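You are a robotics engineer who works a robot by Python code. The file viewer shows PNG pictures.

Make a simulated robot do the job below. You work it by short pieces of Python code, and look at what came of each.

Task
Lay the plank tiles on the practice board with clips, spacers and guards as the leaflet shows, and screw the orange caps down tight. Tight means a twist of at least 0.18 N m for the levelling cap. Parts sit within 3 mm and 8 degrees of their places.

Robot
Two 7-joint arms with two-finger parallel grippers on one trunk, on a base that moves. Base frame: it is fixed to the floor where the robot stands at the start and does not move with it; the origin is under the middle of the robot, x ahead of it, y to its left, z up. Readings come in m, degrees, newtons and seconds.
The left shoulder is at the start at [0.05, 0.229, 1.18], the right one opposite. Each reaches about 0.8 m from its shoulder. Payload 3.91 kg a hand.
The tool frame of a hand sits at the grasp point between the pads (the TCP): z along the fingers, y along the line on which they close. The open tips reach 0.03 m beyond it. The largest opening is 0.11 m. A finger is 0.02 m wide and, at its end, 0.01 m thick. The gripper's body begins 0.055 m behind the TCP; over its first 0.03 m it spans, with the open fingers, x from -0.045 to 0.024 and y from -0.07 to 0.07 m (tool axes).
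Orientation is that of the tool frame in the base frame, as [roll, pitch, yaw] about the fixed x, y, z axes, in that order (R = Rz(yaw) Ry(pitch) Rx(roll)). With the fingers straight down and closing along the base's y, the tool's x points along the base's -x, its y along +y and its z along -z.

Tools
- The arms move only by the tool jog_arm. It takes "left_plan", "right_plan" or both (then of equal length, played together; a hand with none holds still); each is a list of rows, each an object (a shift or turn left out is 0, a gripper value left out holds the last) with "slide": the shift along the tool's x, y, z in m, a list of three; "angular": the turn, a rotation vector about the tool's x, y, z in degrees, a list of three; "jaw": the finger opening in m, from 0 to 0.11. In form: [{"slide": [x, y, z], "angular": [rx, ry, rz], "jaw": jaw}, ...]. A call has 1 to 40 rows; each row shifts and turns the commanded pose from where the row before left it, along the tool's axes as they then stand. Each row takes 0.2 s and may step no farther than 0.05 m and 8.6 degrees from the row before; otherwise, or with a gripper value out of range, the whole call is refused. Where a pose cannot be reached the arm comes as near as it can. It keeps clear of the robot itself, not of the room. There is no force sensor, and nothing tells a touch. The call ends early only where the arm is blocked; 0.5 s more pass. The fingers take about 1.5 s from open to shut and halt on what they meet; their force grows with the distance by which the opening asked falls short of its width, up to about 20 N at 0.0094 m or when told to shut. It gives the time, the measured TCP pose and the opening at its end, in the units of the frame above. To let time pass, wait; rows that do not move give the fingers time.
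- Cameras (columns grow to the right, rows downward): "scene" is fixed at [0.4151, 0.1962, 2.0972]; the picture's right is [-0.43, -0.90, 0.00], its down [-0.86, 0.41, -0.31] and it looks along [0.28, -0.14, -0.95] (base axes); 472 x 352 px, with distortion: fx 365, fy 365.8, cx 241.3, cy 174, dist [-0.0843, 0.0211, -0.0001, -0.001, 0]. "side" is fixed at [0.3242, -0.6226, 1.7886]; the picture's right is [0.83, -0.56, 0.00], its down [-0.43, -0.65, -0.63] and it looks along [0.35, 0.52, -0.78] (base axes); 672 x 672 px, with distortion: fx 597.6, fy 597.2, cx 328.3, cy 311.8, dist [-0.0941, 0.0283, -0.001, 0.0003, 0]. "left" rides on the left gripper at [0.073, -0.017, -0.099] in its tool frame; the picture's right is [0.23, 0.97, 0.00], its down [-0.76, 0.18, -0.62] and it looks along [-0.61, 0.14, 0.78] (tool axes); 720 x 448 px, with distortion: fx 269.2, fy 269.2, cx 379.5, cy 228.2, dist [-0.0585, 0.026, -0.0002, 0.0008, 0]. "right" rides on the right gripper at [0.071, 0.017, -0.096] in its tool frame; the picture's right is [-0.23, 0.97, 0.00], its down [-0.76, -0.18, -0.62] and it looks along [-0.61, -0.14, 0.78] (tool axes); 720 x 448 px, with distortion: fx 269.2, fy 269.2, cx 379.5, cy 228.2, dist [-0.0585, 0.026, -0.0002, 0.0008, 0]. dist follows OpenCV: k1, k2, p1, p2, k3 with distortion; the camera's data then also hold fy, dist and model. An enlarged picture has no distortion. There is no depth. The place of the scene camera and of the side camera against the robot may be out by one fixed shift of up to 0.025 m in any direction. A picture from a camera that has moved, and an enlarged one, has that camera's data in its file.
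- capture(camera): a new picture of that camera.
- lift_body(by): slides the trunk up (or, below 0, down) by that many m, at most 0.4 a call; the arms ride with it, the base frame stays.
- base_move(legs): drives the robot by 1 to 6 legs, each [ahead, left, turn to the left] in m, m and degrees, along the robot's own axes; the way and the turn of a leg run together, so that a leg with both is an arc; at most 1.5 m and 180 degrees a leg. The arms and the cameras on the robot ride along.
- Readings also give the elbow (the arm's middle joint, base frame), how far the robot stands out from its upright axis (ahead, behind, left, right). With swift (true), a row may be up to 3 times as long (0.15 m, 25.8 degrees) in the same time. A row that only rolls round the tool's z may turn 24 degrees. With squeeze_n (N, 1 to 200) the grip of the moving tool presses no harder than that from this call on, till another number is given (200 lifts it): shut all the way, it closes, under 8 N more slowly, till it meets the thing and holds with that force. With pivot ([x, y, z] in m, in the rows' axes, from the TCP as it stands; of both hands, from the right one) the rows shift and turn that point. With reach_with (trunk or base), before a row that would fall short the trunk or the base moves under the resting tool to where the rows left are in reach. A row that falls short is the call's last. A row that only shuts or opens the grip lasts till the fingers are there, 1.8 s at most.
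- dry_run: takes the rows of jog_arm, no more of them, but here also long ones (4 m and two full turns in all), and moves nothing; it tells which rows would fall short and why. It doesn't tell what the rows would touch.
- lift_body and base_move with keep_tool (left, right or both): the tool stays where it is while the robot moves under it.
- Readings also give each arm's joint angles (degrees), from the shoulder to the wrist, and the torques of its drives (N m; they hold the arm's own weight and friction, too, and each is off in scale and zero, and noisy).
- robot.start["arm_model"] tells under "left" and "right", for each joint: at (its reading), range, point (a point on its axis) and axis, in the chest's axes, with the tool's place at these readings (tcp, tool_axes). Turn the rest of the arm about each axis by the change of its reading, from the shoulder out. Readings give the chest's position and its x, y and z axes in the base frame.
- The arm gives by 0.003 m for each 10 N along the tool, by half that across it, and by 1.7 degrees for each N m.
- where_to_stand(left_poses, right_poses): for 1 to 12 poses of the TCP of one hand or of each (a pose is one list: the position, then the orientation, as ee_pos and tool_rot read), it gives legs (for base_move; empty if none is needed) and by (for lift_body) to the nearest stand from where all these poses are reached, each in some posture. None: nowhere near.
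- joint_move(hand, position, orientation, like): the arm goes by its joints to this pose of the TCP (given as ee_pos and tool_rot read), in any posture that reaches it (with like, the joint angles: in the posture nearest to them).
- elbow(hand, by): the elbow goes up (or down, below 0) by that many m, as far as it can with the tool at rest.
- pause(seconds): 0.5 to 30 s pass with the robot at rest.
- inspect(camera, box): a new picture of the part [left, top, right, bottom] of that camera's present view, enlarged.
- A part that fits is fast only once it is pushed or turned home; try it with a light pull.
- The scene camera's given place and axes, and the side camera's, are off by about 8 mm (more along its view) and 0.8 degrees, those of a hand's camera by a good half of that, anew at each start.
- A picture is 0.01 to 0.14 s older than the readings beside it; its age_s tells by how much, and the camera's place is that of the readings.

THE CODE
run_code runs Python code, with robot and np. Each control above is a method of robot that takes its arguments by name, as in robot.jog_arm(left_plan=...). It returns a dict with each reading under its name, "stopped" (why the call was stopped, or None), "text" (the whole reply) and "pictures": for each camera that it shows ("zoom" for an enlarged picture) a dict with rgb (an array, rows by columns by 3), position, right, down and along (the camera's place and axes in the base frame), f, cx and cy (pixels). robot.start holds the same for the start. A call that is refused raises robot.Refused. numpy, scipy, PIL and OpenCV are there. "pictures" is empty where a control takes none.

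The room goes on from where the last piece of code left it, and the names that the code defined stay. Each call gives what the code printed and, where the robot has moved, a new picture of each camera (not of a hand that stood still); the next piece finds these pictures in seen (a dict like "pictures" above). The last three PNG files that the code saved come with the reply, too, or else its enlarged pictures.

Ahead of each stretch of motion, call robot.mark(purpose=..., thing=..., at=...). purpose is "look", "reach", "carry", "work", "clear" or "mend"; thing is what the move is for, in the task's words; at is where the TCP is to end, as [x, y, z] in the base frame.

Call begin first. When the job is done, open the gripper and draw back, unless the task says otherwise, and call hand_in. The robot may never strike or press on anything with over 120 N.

Request:
begin()

```text
The code runs in /workdir/runs/start0.
time_s: 0.0
left_ee_pos: [0.399, 0.1184, 1.1529]
left_tool_rot: [180.0, 0.1, -180.0]
left_gripper_width: 0.1099
left_joint angles: [103.7, 34.6, -76.2, 105.7, -72.6, 107.2, -104.9]
left_joint torques: [12.16, -0.5, 6.01, -1.25, -0.03, 0.03, -0.04]
left_elbow: [0.3078, 0.3878, 1.2507]
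right_ee_pos: [0.3706, -0.1912, 1.1562]
right_tool_rot: [180.0, 0.0, 180.0]
right_gripper_width: 0.1097
right_joint angles: [96.2, 46.6, -64.2, 114.7, -72.2, 115.2, -107.0]
right_joint torques: [10.43, -3.16, 5.19, -0.69, -0.01, 0.04, 0.11]
right_elbow: [0.2747, -0.4421, 1.2138]
trunk travel left (down, up): [-0.4, 0.103]
robot x, y, heading: [-0.0006, -0.0027, -0.3]
stands out: [0.444, 0.295, 0.453, 0.51]
chest position: [-0.0001, -0.0005, 1.1803]
chest axes: [[1.0, 0.0, 0.0], [0.0, 1.0, 0.0], [0.0, 0.0, 1.0]]
at 0 s; pictures: scene, right, left, side
```

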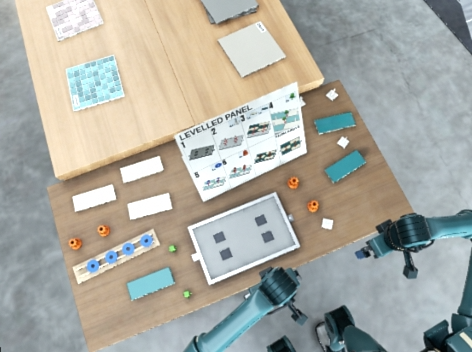

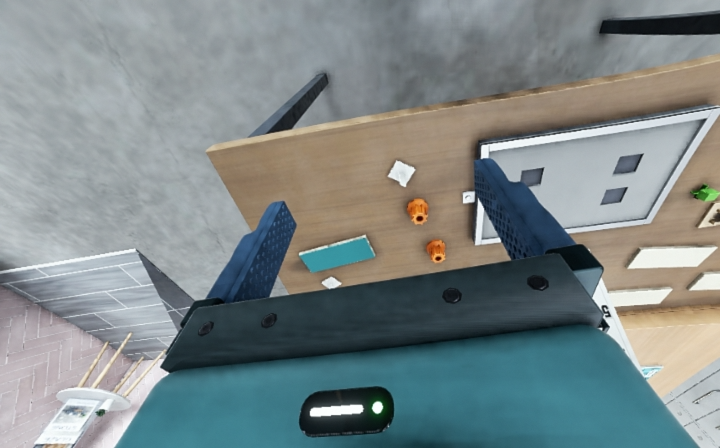

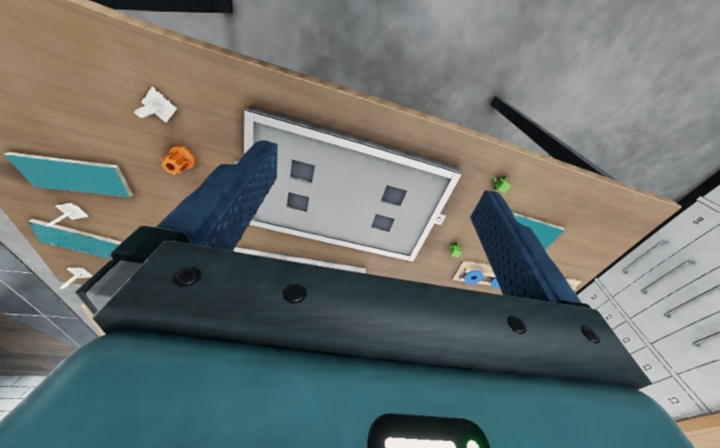

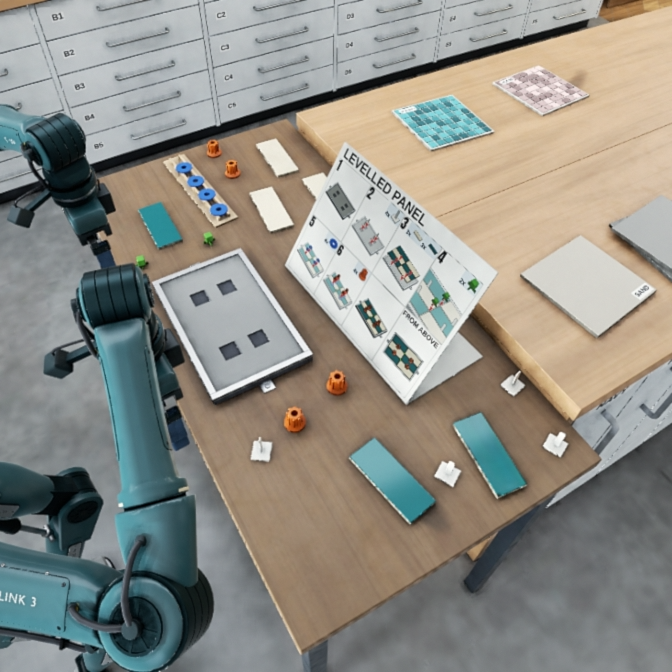

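```python
from PIL import Image
import cv2
print(robot.start.keys())
def sv(p,name):
    Image.fromarray(p['rgb']).save(name)
r=robot.inspect(camera='scene',box=[170,75,315,205]); sv(r['pictures']['zoom'],'a.png'); print(r['text'])
print({k:v for k,v in r['pictures']['zoom'].items() if k!='rgb'}, r['pictures']['zoom']['rgb'].shape)
r=robot.inspect(camera='side',box=[280,135,505,410]); sv(r['pictures']['zoom'],'b.png')
print(robot.start['arm_model'])
```

```text
dict_keys(['stopped', 'text', 'time_s', 'left_ee_pos', 'left_tool_rot', 'left_gripper_width', 'left_joint angles', 'left_joint torques', 'left_elbow', 'right_ee_pos', 'right_tool_rot', 'right_gripper_width', 'right_joint angles', 'right_joint torques', 'right_elbow', 'trunk travel left (down, up)', 'robot x, y, heading', 'stands out', 'chest position', 'chest axes', 'pictures', 'arm_model'])
2.68 times; it has an f, cx and cy of its own
{'position': array([0.4151, 0.1962, 2.0972]), 'right': array([-0.433 , -0.9014,  0.    ]), 'down': array([-0.8559,  0.4111, -0.3136]), 'along': array([ 0.2827, -0.1358, -0.9495]), 'f': 978.8, 'cx': 232.5, 'cy': 267.4, 'age_s': 0.022} (351, 472, 3)
{'left': {'at': [103.67, 34.6, -76.23, 105.65, -72.65, 107.18, -104.89], 'range': [[-66.0, 170.0], [-23.0, 147.0], [-147.0, 147.0], [2.0, 144.0], [-164.0, 164.0], [-115.0, 115.0], [-172.0, 172.0]], 'point': [[0.05, 0.1646, 0.0], [0.05, 0.229, 0.0], [0.1244, 0.2818, 0.0181], [0.3075, 0.389, 0.0675], [0.3492, 0.307, 0.1016], [0.3993, 0.1187, 0.162], [0.3994, 0.1187, 0.107]], 'axis': [[0.0, -1.0, 0.0], [-0.2363, 0.0, 0.9717], [-0.7999, -0.5678, -0.1945], [0.3609, -0.196, -0.9118], [-0.246, 0.923, -0.2958], [0.9663, 0.2575, -0.0001], [0.0, 0.0005, 1.0]], 'slides': [False, False, False, False, False, False, False], 'tcp': [0.3994, 0.1187, -0.028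], 'tool_axes': [[-1.0, -0.0007, 0.0], [-0.0007, 1.0, -0.0005], [0.0, -0.0005, -1.0]]}, 'right': {'at': [96.16, 46.64, -64.24, 114.67, -72.22, 115.16, -107.0], 'range': [[-66.0, 170.0], [-23.0, 147.0], [-147.0, 147.0], [2.0, 144.0], [-164.0, 164.0], [-115.0, 115.0], [-172.0, 172.0]], 'point': [[0.05, -0.1646, 0.0], [0.05, -0.229, 0.0], [0.1135, -0.2966, 0.0069], [0.2737, -0.442, 0.0329], [0.3165, -0.367, 0.0793], [0.3705, -0.1905, 0.1661], [0.3705, -0.1904, 0.1111]], 'axis': [[0.0, -1.0, 0.0], [0.1073, 0.0, -0.9942], [0.6826, -0.7271, 0.0737], [-0.4108, -0.2984, 0.8615], [0.2644, 0.8654, 0.4258], [-0.9563, 0.2923, -0.0002], [0.0004, 0.0005, -1.0]], 'slides': [False, False, False, False, False, False, False], 'tcp': [0.3705, -0.1904, -0.0239], 'tool_axes': [[-1.0, -0.0001, -0.0004], [-0.0001, 1.0, 0.0005], [0.0004, 0.0005, -1.0]]}}
at 0 s; pictures: a.png, b.png
```

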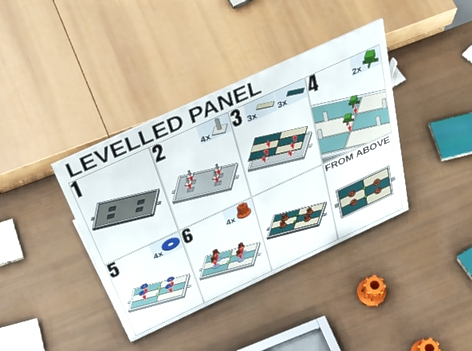

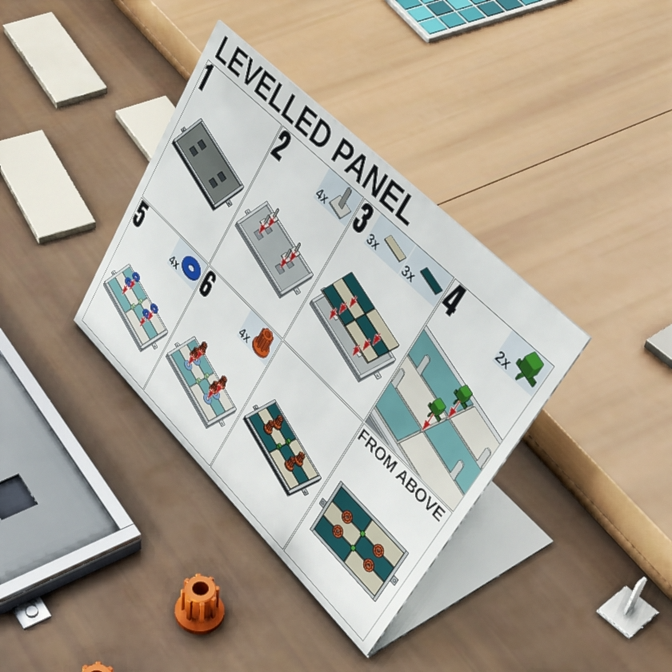

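```python
def zoom(cam,box,name=None,scale=1):
    r=robot.inspect(camera=cam,box=[int(b) for b in box]); p=r['pictures']['zoom']
    if name:
        im=Image.fromarray(p['rgb'])
        if scale!=1: im=im.resize((int(im.width*scale),int(im.height*scale)),Image.LANCZOS)
        im.save(name)
    return p
zoom('side',[375,290,465,390],'a.png',1.4)
zoom('side',[375,200,490,320],'b.png',1.4)
zoom('side',[320,170,420,280],'c.png',1.4)
```

```text
at 0 s; pictures: a.png, b.png, c.png
```

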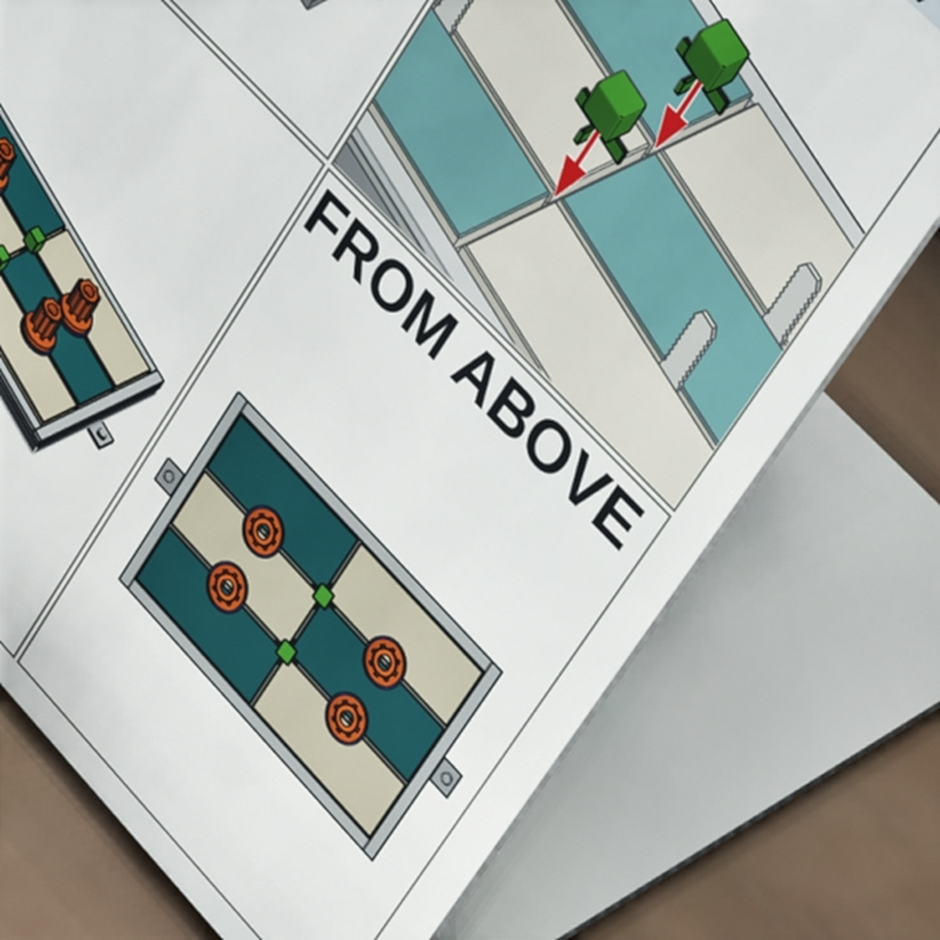

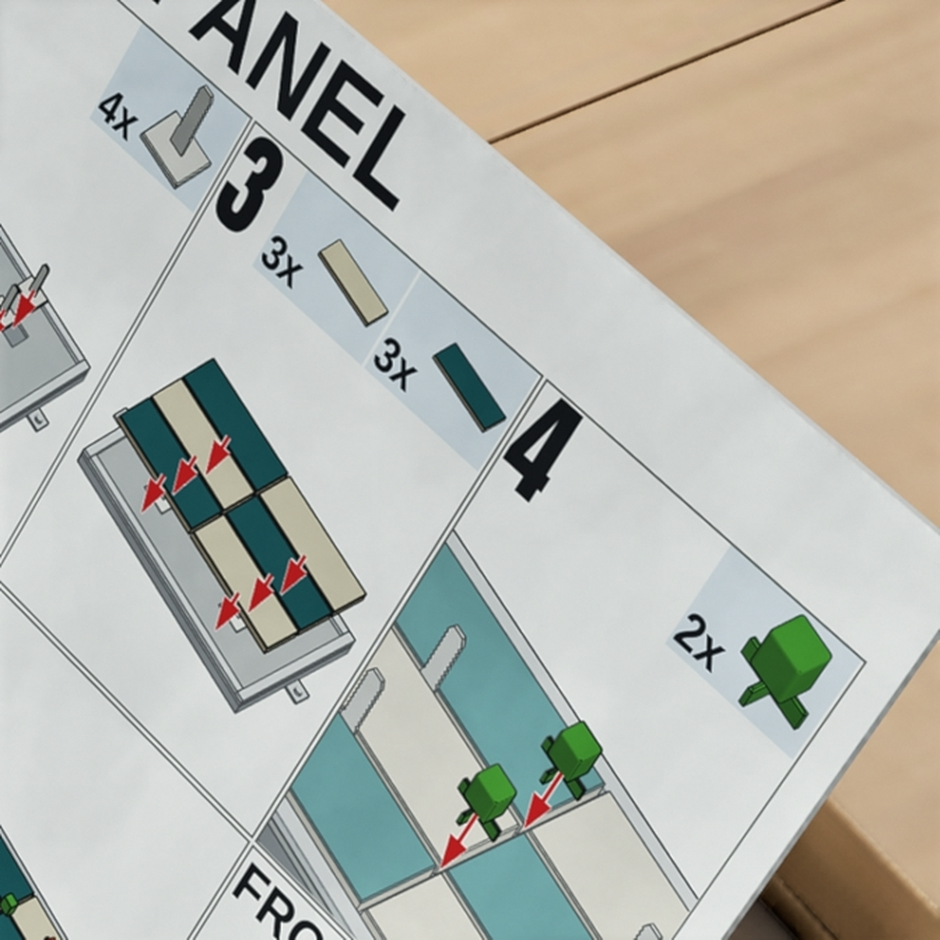

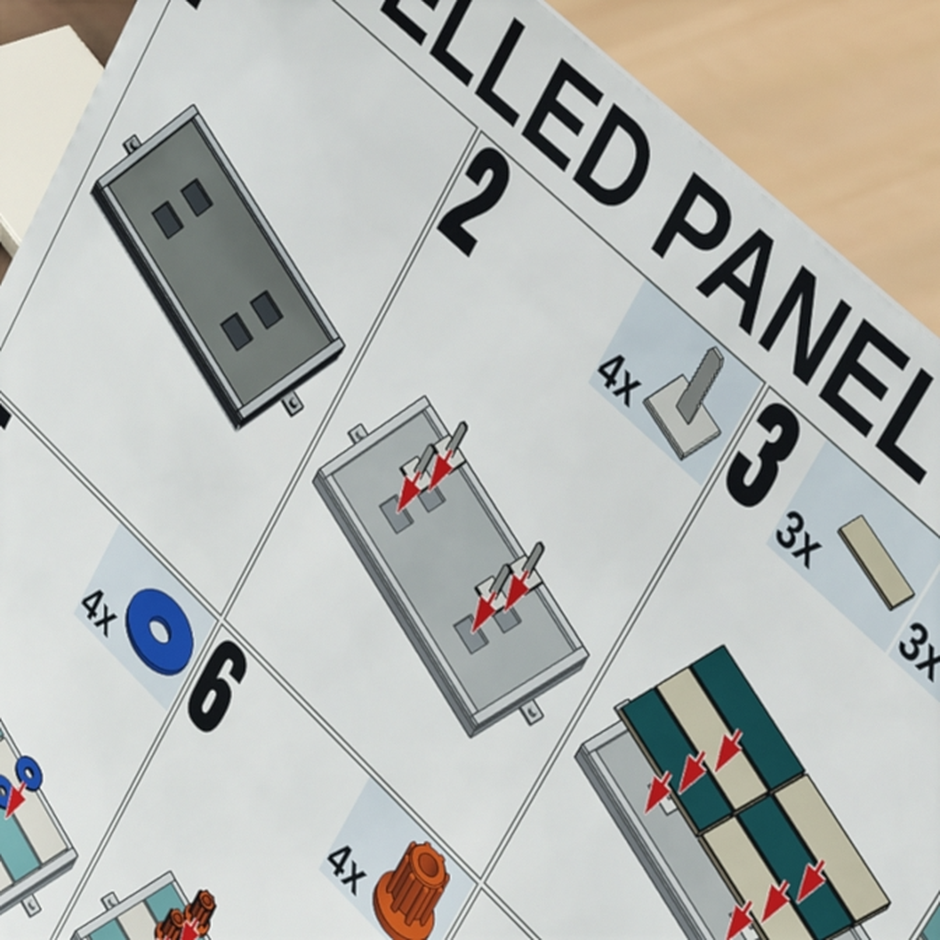

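```python
zoom('side',[285,215,385,320],'a.png',1.4)
zoom('scene',[255,130,315,175],'b.png',2)
zoom('scene',[235,85,310,145],'c.png',2)
```

```text
at 0 s; pictures: a.png, b.png, c.png
```

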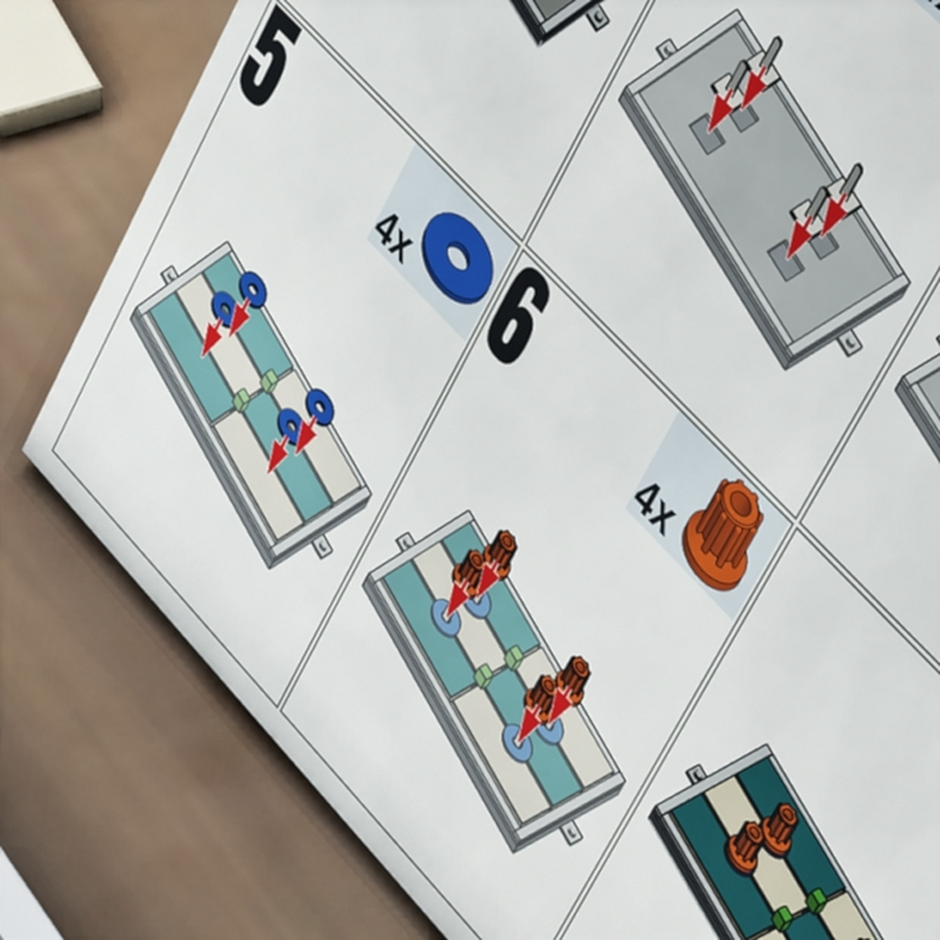

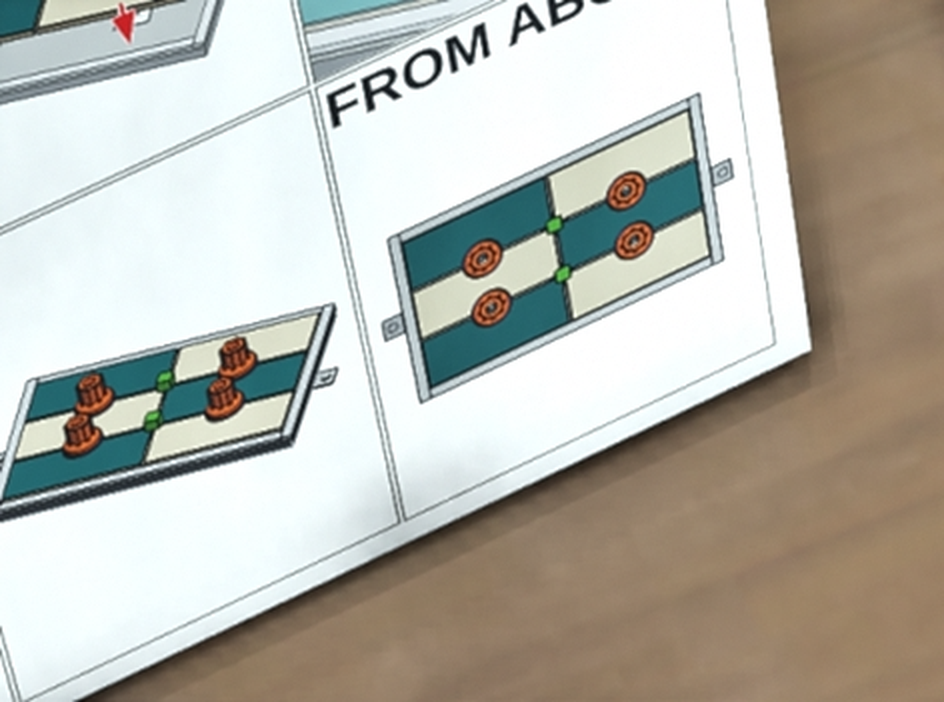

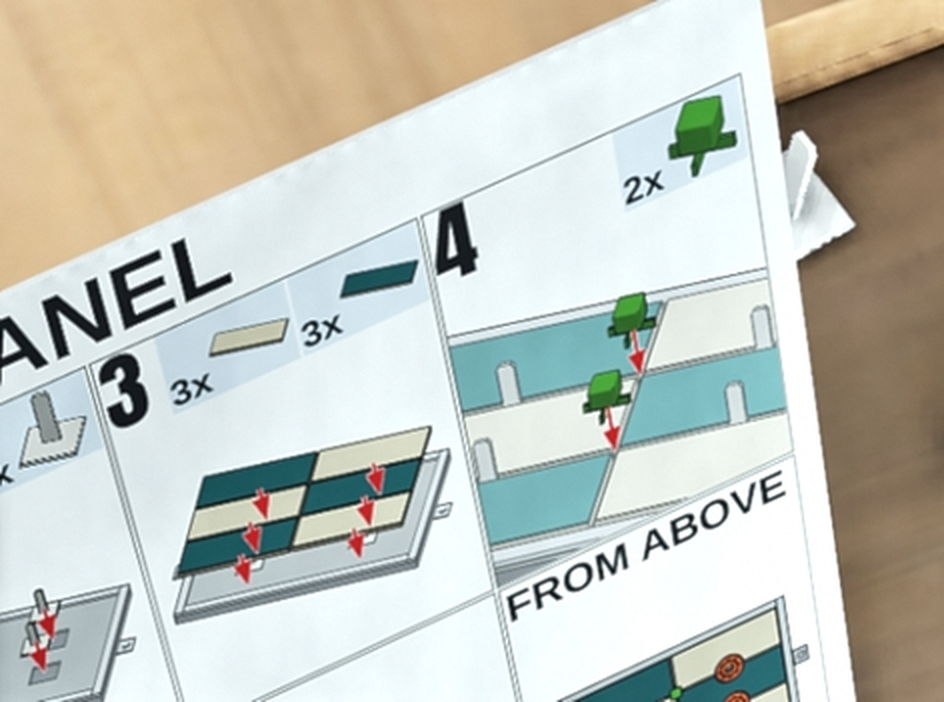

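```python
zoom('side',[145,235,325,415],'a.png',1.5)
zoom('side',[125,130,305,280],'b.png',1.5)
zoom('side',[400,350,590,540],'c.png',1.5)
```

```text
at 0 s; pictures: a.png, b.png, c.png
```

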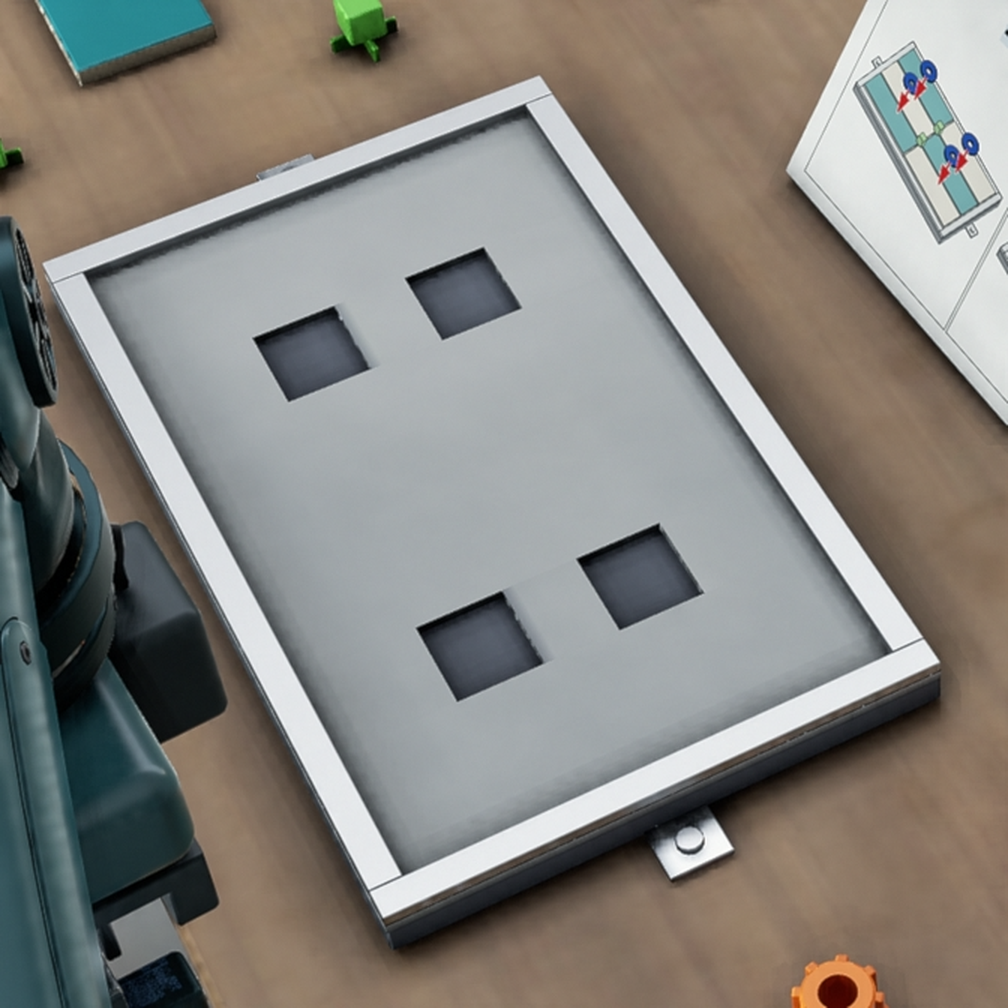

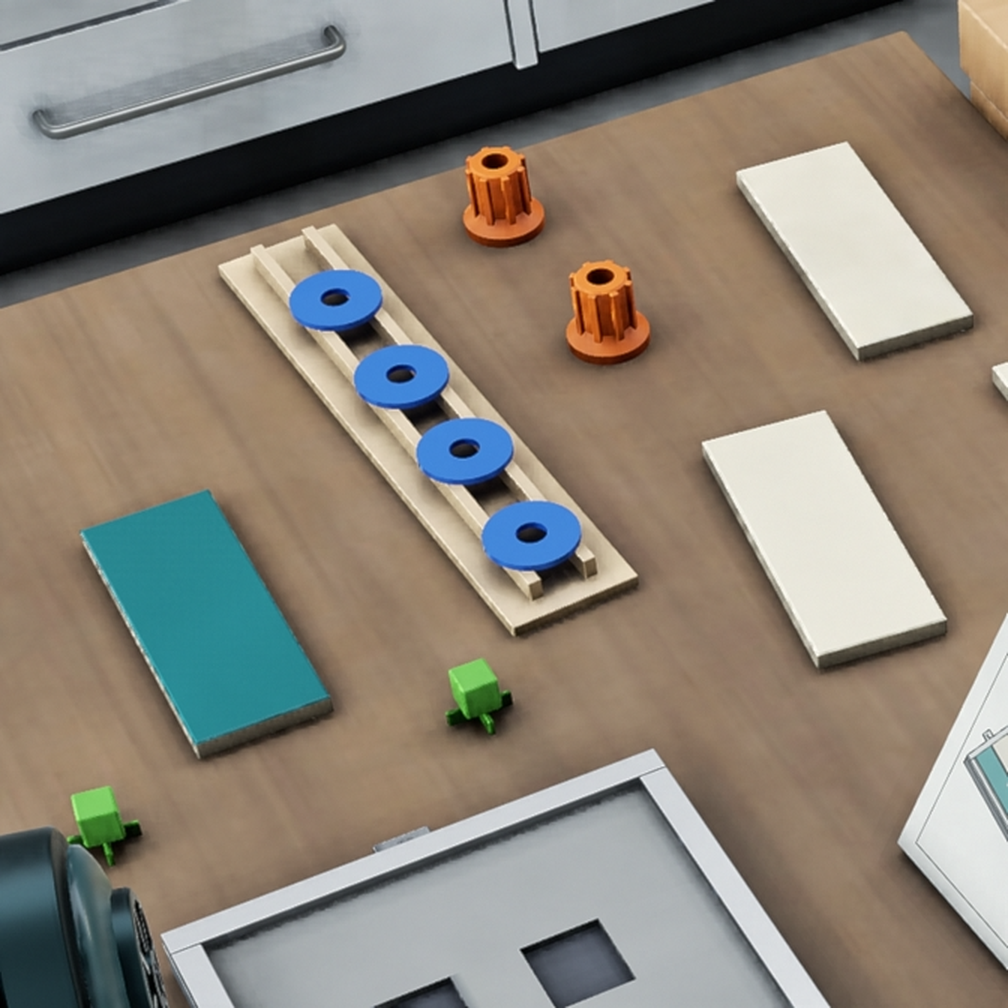

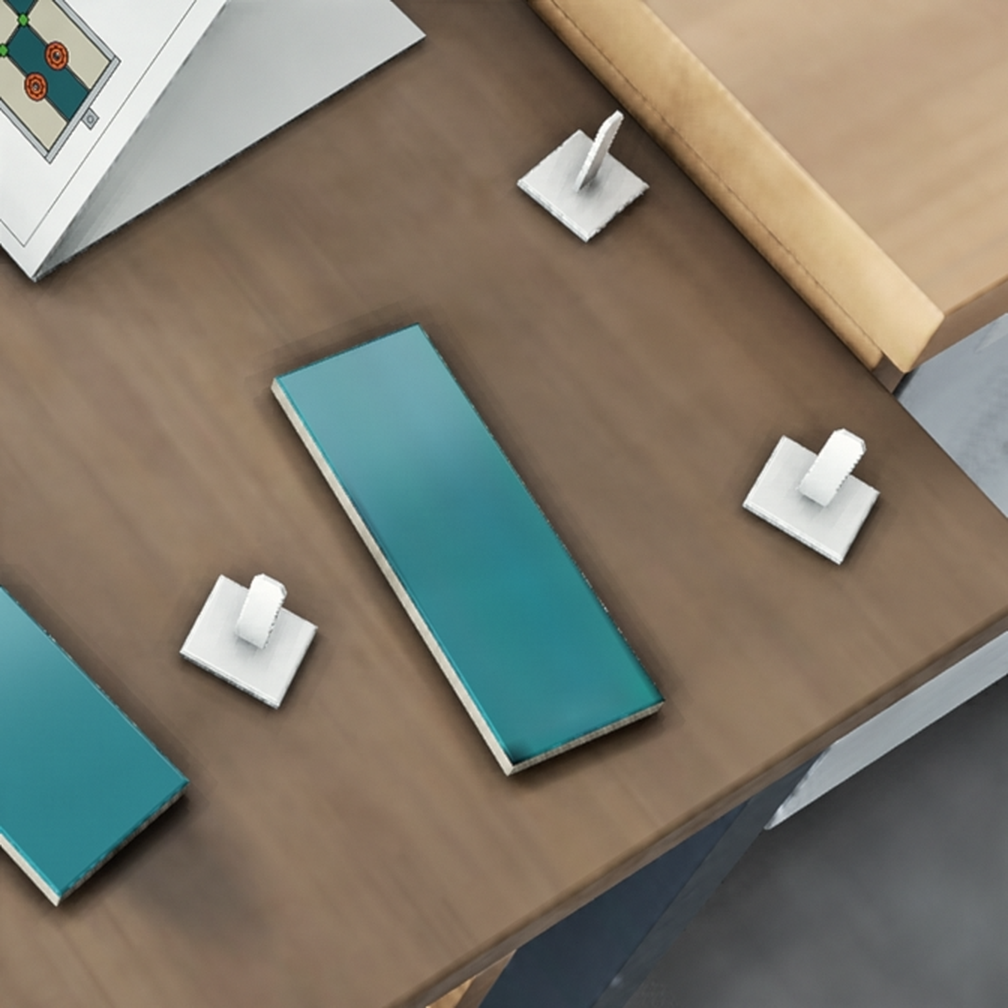

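```python
zoom('scene',[180,180,320,290],'a.png',2)
zoom('scene',[60,200,210,312],'b.png',2)
zoom('scene',[270,75,400,240],'c.png',2)
```

```text
at 0 s; pictures: a.png, b.png, c.png
```

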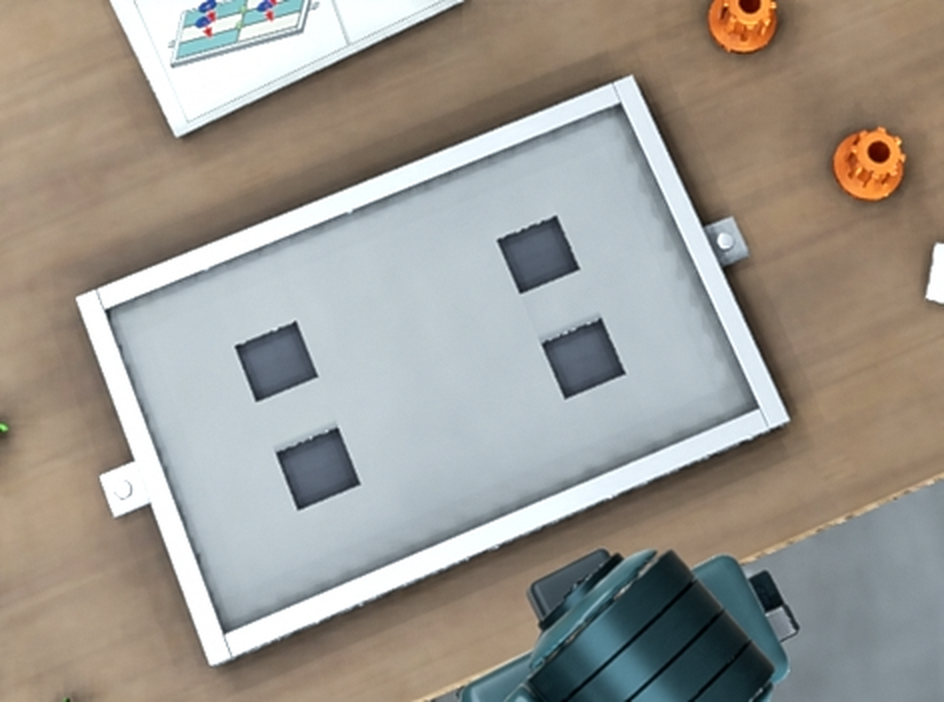

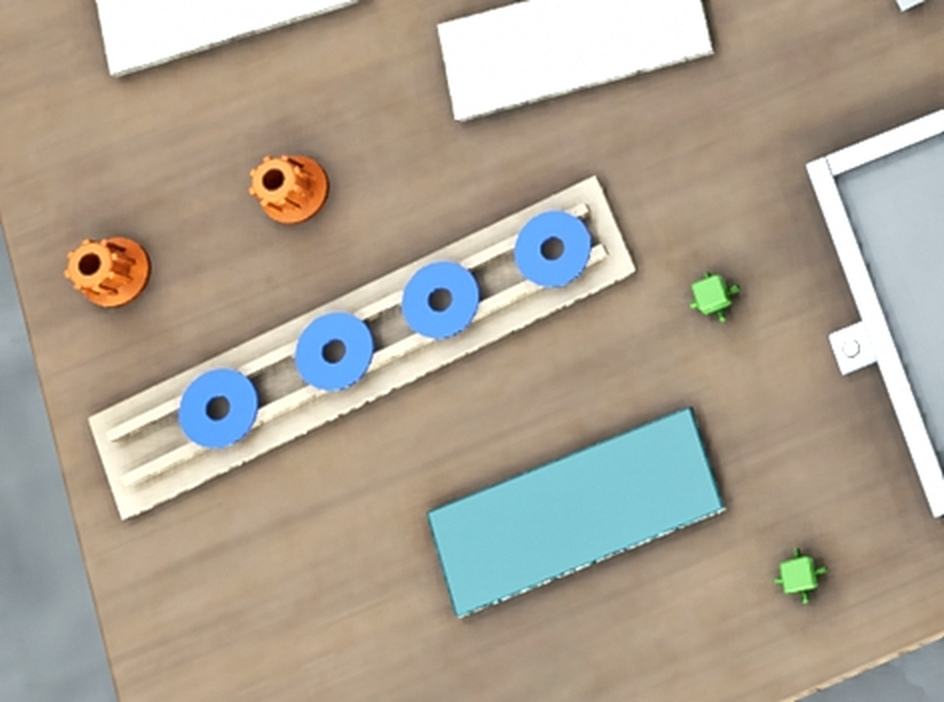

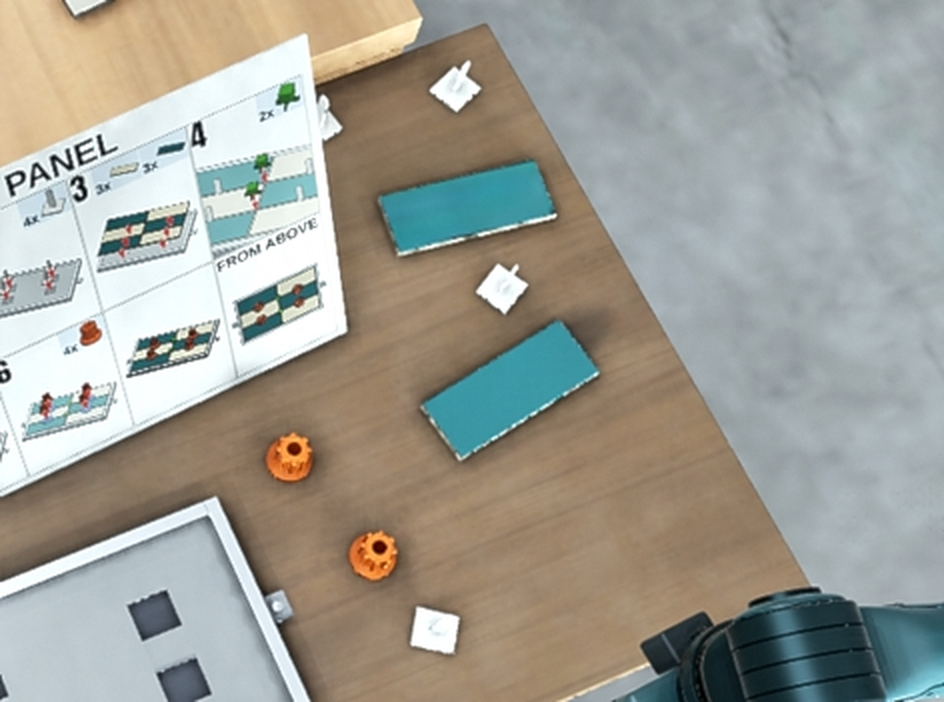

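```python
from scipy.spatial.transform import Rotation as Rot
from scipy.optimize import least_squares
import pickle, os
np.set_printoptions(precision=4,suppress=True,linewidth=160)
S0=robot.start
for c,p in S0['pictures'].items():
    print(c,{k:v for k,v in p.items() if k!='rgb'})
def camR(p): return np.array([p['right'],p['down'],p['along']]).T
def show(p,name,scale=1):
    im=Image.fromarray(p['rgb'] if isinstance(p,dict) else p)
    if scale!=1: im=im.resize((int(im.width*scale),int(im.height*scale)),Image.LANCZOS)
    im.save(name)
Z={}
Z['L0_board']=zoom('left',[235,100,470,270],'a.png',1.5)
Z['R0_board']=zoom('right',[455,95,719,260],'b.png',1.5)
Z['R0_parts']=zoom('right',[280,145,490,295],'c.png',1.5)
for k,p in Z.items(): print(k,{a:b for a,b in p.items() if a!='rgb'},p['rgb'].shape)
```

```text
scene {'position': array([0.4151, 0.1962, 2.0972]), 'right': array([-0.433 , -0.9014,  0.    ]), 'down': array([-0.8559,  0.4111, -0.3136]), 'along': array([ 0.2827, -0.1358, -0.9495]), 'f': 365.0, 'cx': 241.3, 'cy': 174.0, 'fy': 365.8, 'dist': array([-0.0843,  0.0211, -0.0001, -0.001 ,  0.    ]), 'model': 'radial', 'age_s': 0.022}
right {'position': array([ 0.3003, -0.1736,  1.2503]), 'right': array([0.2275, 0.9738, 0.0005]), 'down': array([ 0.7615, -0.1782,  0.6233]), 'along': array([ 0.607 , -0.1414, -0.782 ]), 'f': 269.2, 'cx': 379.5, 'cy': 228.2, 'fy': 269.2, 'dist': array([-0.0585,  0.026 , -0.0002,  0.0008,  0.    ]), 'model': 'radial', 'age_s': 0.013}
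left {'position': array([0.3257, 0.1021, 1.2498]), 'right': array([-0.2285,  0.9736,  0.0005]), 'down': array([0.7615, 0.1783, 0.6232]), 'along': array([ 0.6066,  0.1427, -0.782 ]), 'f': 269.2, 'cx': 379.5, 'cy': 228.2, 'fy': 269.2, 'dist': array([-0.0585,  0.026 , -0.0002,  0.0008,  0.    ]), 'model': 'radial', 'age_s': 0.045}
side {'position': array([ 0.3242, -0.6226,  1.7886]), 'right': array([ 0.8305, -0.5571,  0.    ]), 'down': array([-0.4333, -0.6459, -0.6286]), 'along': array([ 0.3502,  0.522 , -0.7778]), 'f': 597.6, 'cx': 328.3, 'cy': 311.8, 'fy': 597.2, 'dist': array([-0.0941,  0.0283, -0.001 ,  0.0003,  0.    ]), 'model': 'radial', 'age_s': 0.036}
L0_board {'position': array([0.3257, 0.1021, 1.2498]), 'right': array([-0.2285,  0.9736,  0.0005]), 'down': array([0.7615, 0.1783, 0.6232]), 'along': array([ 0.6066,  0.1427, -0.782 ]), 'f': 696.3, 'cx': 432.8, 'cy': 339.9, 'age_s': 0.045} (450, 720, 3)
R0_board {'position': array([ 0.3003, -0.1736,  1.2503]), 'right': array([0.2275, 0.9738, 0.0005]), 'down': array([ 0.7615, -0.1782,  0.6233]), 'along': array([ 0.607 , -0.1414, -0.782 ]), 'f': 712.6, 'cx': -199.9, 'cy': 363.4, 'age_s': 0.013} (450, 720, 3)
R0_parts {'position': array([ 0.3003, -0.1736,  1.2503]), 'right': array([0.2275, 0.9738, 0.0005]), 'down': array([ 0.7615, -0.1782,  0.6233]), 'along': array([ 0.607 , -0.1414, -0.782 ]), 'f': 797.1, 'cx': 343.5, 'cy': 249.6, 'age_s': 0.013} (450, 720, 3)
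at 0 s; pictures: a.png, b.png, c.png
```

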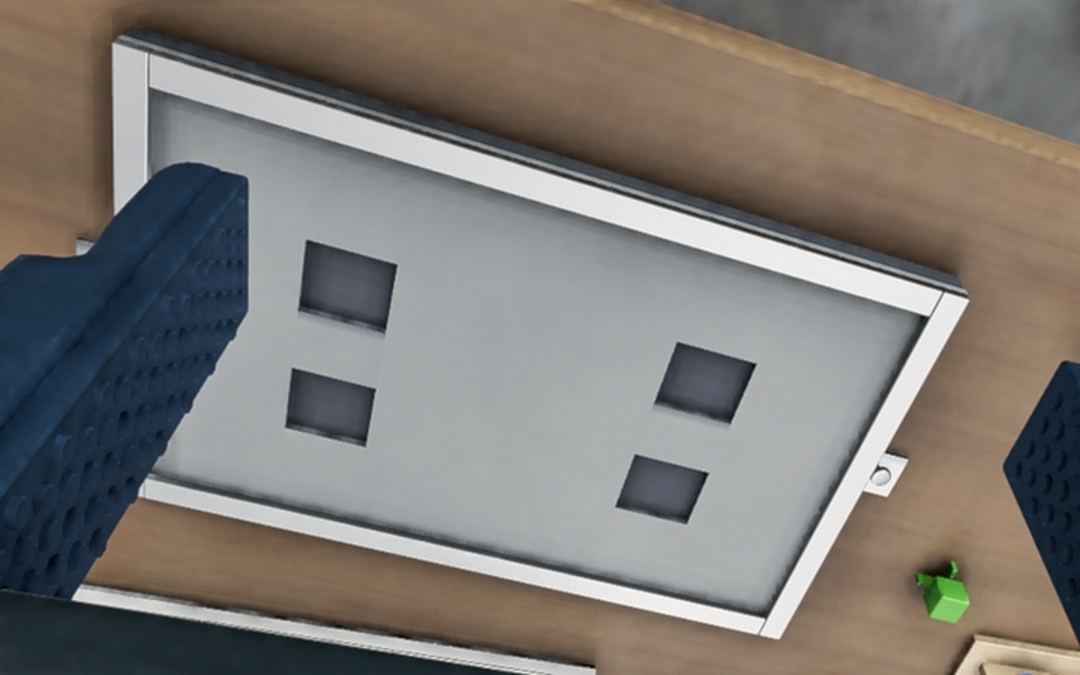

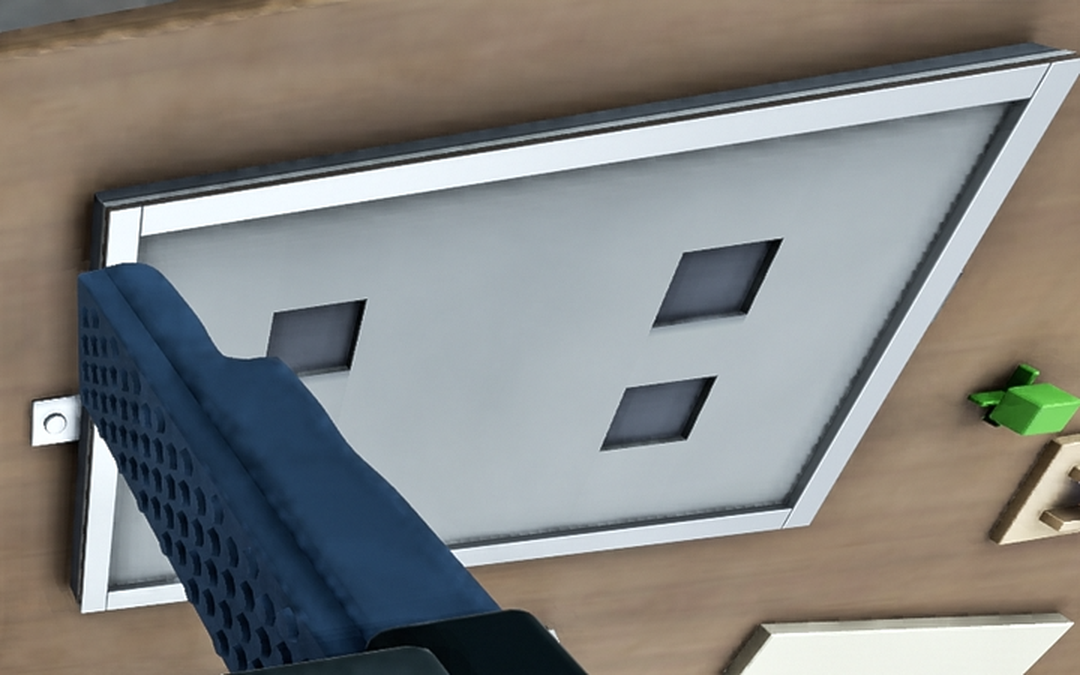

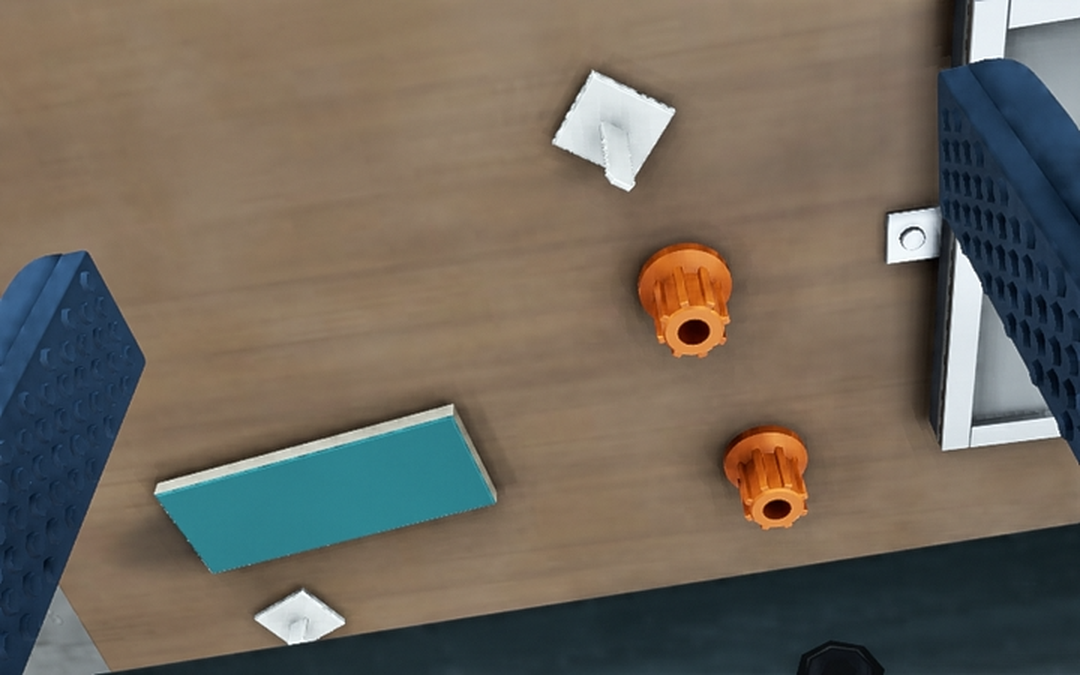

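```python
Z['side_board']=zoom('side',[145,235,325,415]); Z['scene_board']=zoom('scene',[180,180,320,290])
obs0={
'side_board':(1.5,{'O_fL':(541,76),'O_nL':(43,264),'O_nR':(384,920),'O_fR':(941,664),'I_fL':(527,104),'I_nL':(84,274),'I_nR':(402,876),'I_fR':(893,652),
 'PfL_fL':(485,248),'PfL_nL':(405,277),'PfL_nR':(442,339),'PfL_fR':(521,308),'PnL_nL':(253,338),'PnL_nR':(289,401),
 'PfR_fL':(660,524),'PfR_nL':(577,559),'PfR_nR':(619,630),'PfR_fR':(704,593),'PnR_nL':(416,629),'PnR_nR':(457,701)}),
'scene_board':(2,{'O_fL':(76,297),'O_fR':(632,74),'O_nR':(790,421),'O_nL':(213,665),'I_fL':(105,310),'I_fR':(621,101),'I_nR':(761,408),'I_nL':(224,631),
 'PfL_nR':(318,377),'PfL_nL':(256,402),'PnL_nR':(360,485),'PnL_nL':(298,510),'PfR_nR':(579,269),'PfR_nL':(520,294),'PnR_nR':(626,373),'PnR_nL':(565,398)}),
'L0_board':(1.5,{'O_nR':(112,42),'O_nL':(969,299),'O_fL':(780,639),'I_nR':(149,88),'I_nL':(930,317),'I_fL':(766,618),
 'PnR_nR':(306,240),'PnR_nL':(397,264),'PnR_fL':(386,333),'PfR_nR':(292,368),'PfR_nL':(376,389),'PfR_fL':(366,446),'PfR_fR':(286,428),
 'PnL_nR':(677,342),'PnL_nL':(756,363),'PnL_fL':(731,424),'PfL_nR':(635,455),'PfL_nL':(709,472),'PfL_fL':(687,523),'PfL_fR':(616,507)}),
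'R0_board':(1.5,{'O_nR':(108,210),'O_fR':(81,613),'O_fL':(809,525),'I_nR':(141,237),'I_fR':(106,591),'I_nL':(1031,98),'I_fL':(793,508),
 'PnL_nR':(683,253),'PnL_nL':(783,238),'PnL_fL':(746,314),'PfL_nR':(626,387),'PfL_nL':(715,376),'PfL_fL':(686,440),'PfL_fR':(600,451),'PnR_nR':(274,313),'PnR_nL':(367,299)})}
def unsc(uv,s): return (np.array(uv,float)+0.5)/s-0.5
def rawray(p,uv):
    d=camR(p)@np.array([(uv[0]-p['cx'])/p['f'],(uv[1]-p['cy'])/p['f'],1]); return np.array(p['position']),d/np.linalg.norm(d)
def tri(rays):
    A=np.zeros((3,3));b=np.zeros(3)
    for o,d in rays:
        M=np.eye(3)-np.outer(d,d);A+=M;b+=M@o
    X=np.linalg.solve(A,b)
    return X,[np.linalg.norm(np.cross(X-o,d)) for o,d in rays]
for n in ['O_nR','O_fL','I_nL','PnL_nR','PfL_nL']:
    for ks in (['side_board','scene_board'],['L0_board','R0_board']):
        print(n,ks,*tri([rawray(Z[k],unsc(obs0[k][1][n],obs0[k][0])) for k in ks]))
def bpt(n,B):
    # B: x,y,yaw,ztop,ox,oy,ix,iy,px,py,ph,dz
    sg={'n':-1,'f':1,'L':1,'R':-1}
    a,b=n.split('_')
    if a=='O': q=[sg[b[0]]*B[4],sg[b[1]]*B[5],0]
    elif a=='I': q=[sg[b[0]]*B[6],sg[b[1]]*B[7],0]
    else: q=[sg[a[1]]*B[8]+sg[b[0]]*B[10],sg[a[2]]*B[9]+sg[b[1]]*B[10],-B[11]]
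    c,s=np.cos(B[2]),np.sin(B[2])
    return np.array([B[0]+c*q[0]-s*q[1],B[1]+s*q[0]+c*q[1],B[3]+q[2]])
def proj0(p,e,X):
    R=camR(p); U,_,Vt=np.linalg.svd(R); R=U@Vt
    o=np.array(p['position'])+R@e[:3]; R=R@Rot.from_rotvec(e[3:6]).as_matrix()
    q=(X-o)@R
    return np.stack([p['f']*q[...,0]/q[...,2]+p['cx'],p['f']*q[...,1]/q[...,2]+p['cy']],-1)
keys=list(obs0)
def res(x):
    B=x[:12];sh=x[12:15];r=[]
    for i,k in enumerate(keys):
        e=x[15+6*i:21+6*i]; s,o=obs0[k]
        fixed=i<2
        for n,uv in o.items():
            r+=list((proj0(Z[k],e,bpt(n,B)-(sh if fixed else 0))-unsc(uv,s))/0.6)
        r+=list(e[:3]/(0.006 if fixed else 0.003))+list(e[3:]/np.radians(0.5 if fixed else 0.3))
    r+=list(sh/0.012)
    return np.array(r)
x0=np.r_[0.56,0.13,0,0.87,0.1,0.165,0.088,0.152,0.03,0.077,0.017,0.008,np.zeros(27)]
sol=least_squares(res,x0,x_scale=0.01)
x=sol.x; cov=np.linalg.inv(sol.jac.T@sol.jac)
print(x[:12],np.degrees(x[2]));print(np.sqrt(np.diag(cov))[:12]);print(x[12:15]);print(x[15:].reshape(4,6));print(np.std(sol.fun))
```

```text
O_nR ['side_board', 'scene_board'] [ 0.4622 -0.0494  0.8536] [np.float64(0.0044408793182265155), np.float64(0.00444087931822638)]
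O_nR ['L0_board', 'R0_board'] [ 0.473  -0.06    0.8623] [np.float64(0.007182805628148476), np.float64(0.007182805628148514)]
O_fL ['side_board', 'scene_board'] [0.691  0.2683 0.8478] [np.float64(0.0031792632718533045), np.float64(0.003179263271853278)]
O_fL ['L0_board', 'R0_board'] [0.7146 0.2661 0.8478] [np.float64(0.004174837226560056), np.float64(0.004174837226559988)]
I_nL ['side_board', 'scene_board'] [0.4954 0.2668 0.8525] [np.float64(0.003836041862957655), np.float64(0.0038360418629574764)]
I_nL ['L0_board', 'R0_board'] [0.515  0.2695 0.8455] [np.float64(0.006476173941565398), np.float64(0.006476173941565595)]
PnL_nR ['side_board', 'scene_board'] [0.533  0.1714 0.8474] [np.float64(0.0033271495635967333), np.float64(0.0033271495635968317)]
PnL_nR ['L0_board', 'R0_board'] [0.5514 0.1657 0.8459] [np.float64(0.006077092575922468), np.float64(0.006077092575922399)]
PfL_nL ['side_board', 'scene_board'] [0.5969 0.2032 0.8465] [np.float64(0.0033543478389290327), np.float64(0.0033543478389288367)]
PfL_nL ['L0_board', 'R0_board'] [0.6178 0.1989 0.8437] [np.float64(0.005426001505003905), np.float64(0.00542600150500414)]
[ 0.5921  0.1008 -0.063   0.8621  0.1038  0.1651  0.0917  0.1529  0.0306  0.0769  0.0171  0.0043] -3.6091405135585033
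[0.0034 0.0027 0.0031 0.0041 0.0009 0.0014 0.0008 0.0013 0.0003 0.0007 0.0002 0.0002]
[ 0.0081 -0.0084  0.0101]
[[ 0.0026 -0.0034 -0.0018  0.0038  0.0061 -0.0123]
 [ 0.0021  0.0004  0.001   0.0024 -0.0025  0.0053]
 [-0.0033  0.0004  0.0093 -0.0158  0.     -0.0083]
 [ 0.0006 -0.0019 -0.0097 -0.0021 -0.0037  0.0002]]
1.4253434148579787
at 0 s; pictures: 019_zoom.png, 020_zoom.png
```

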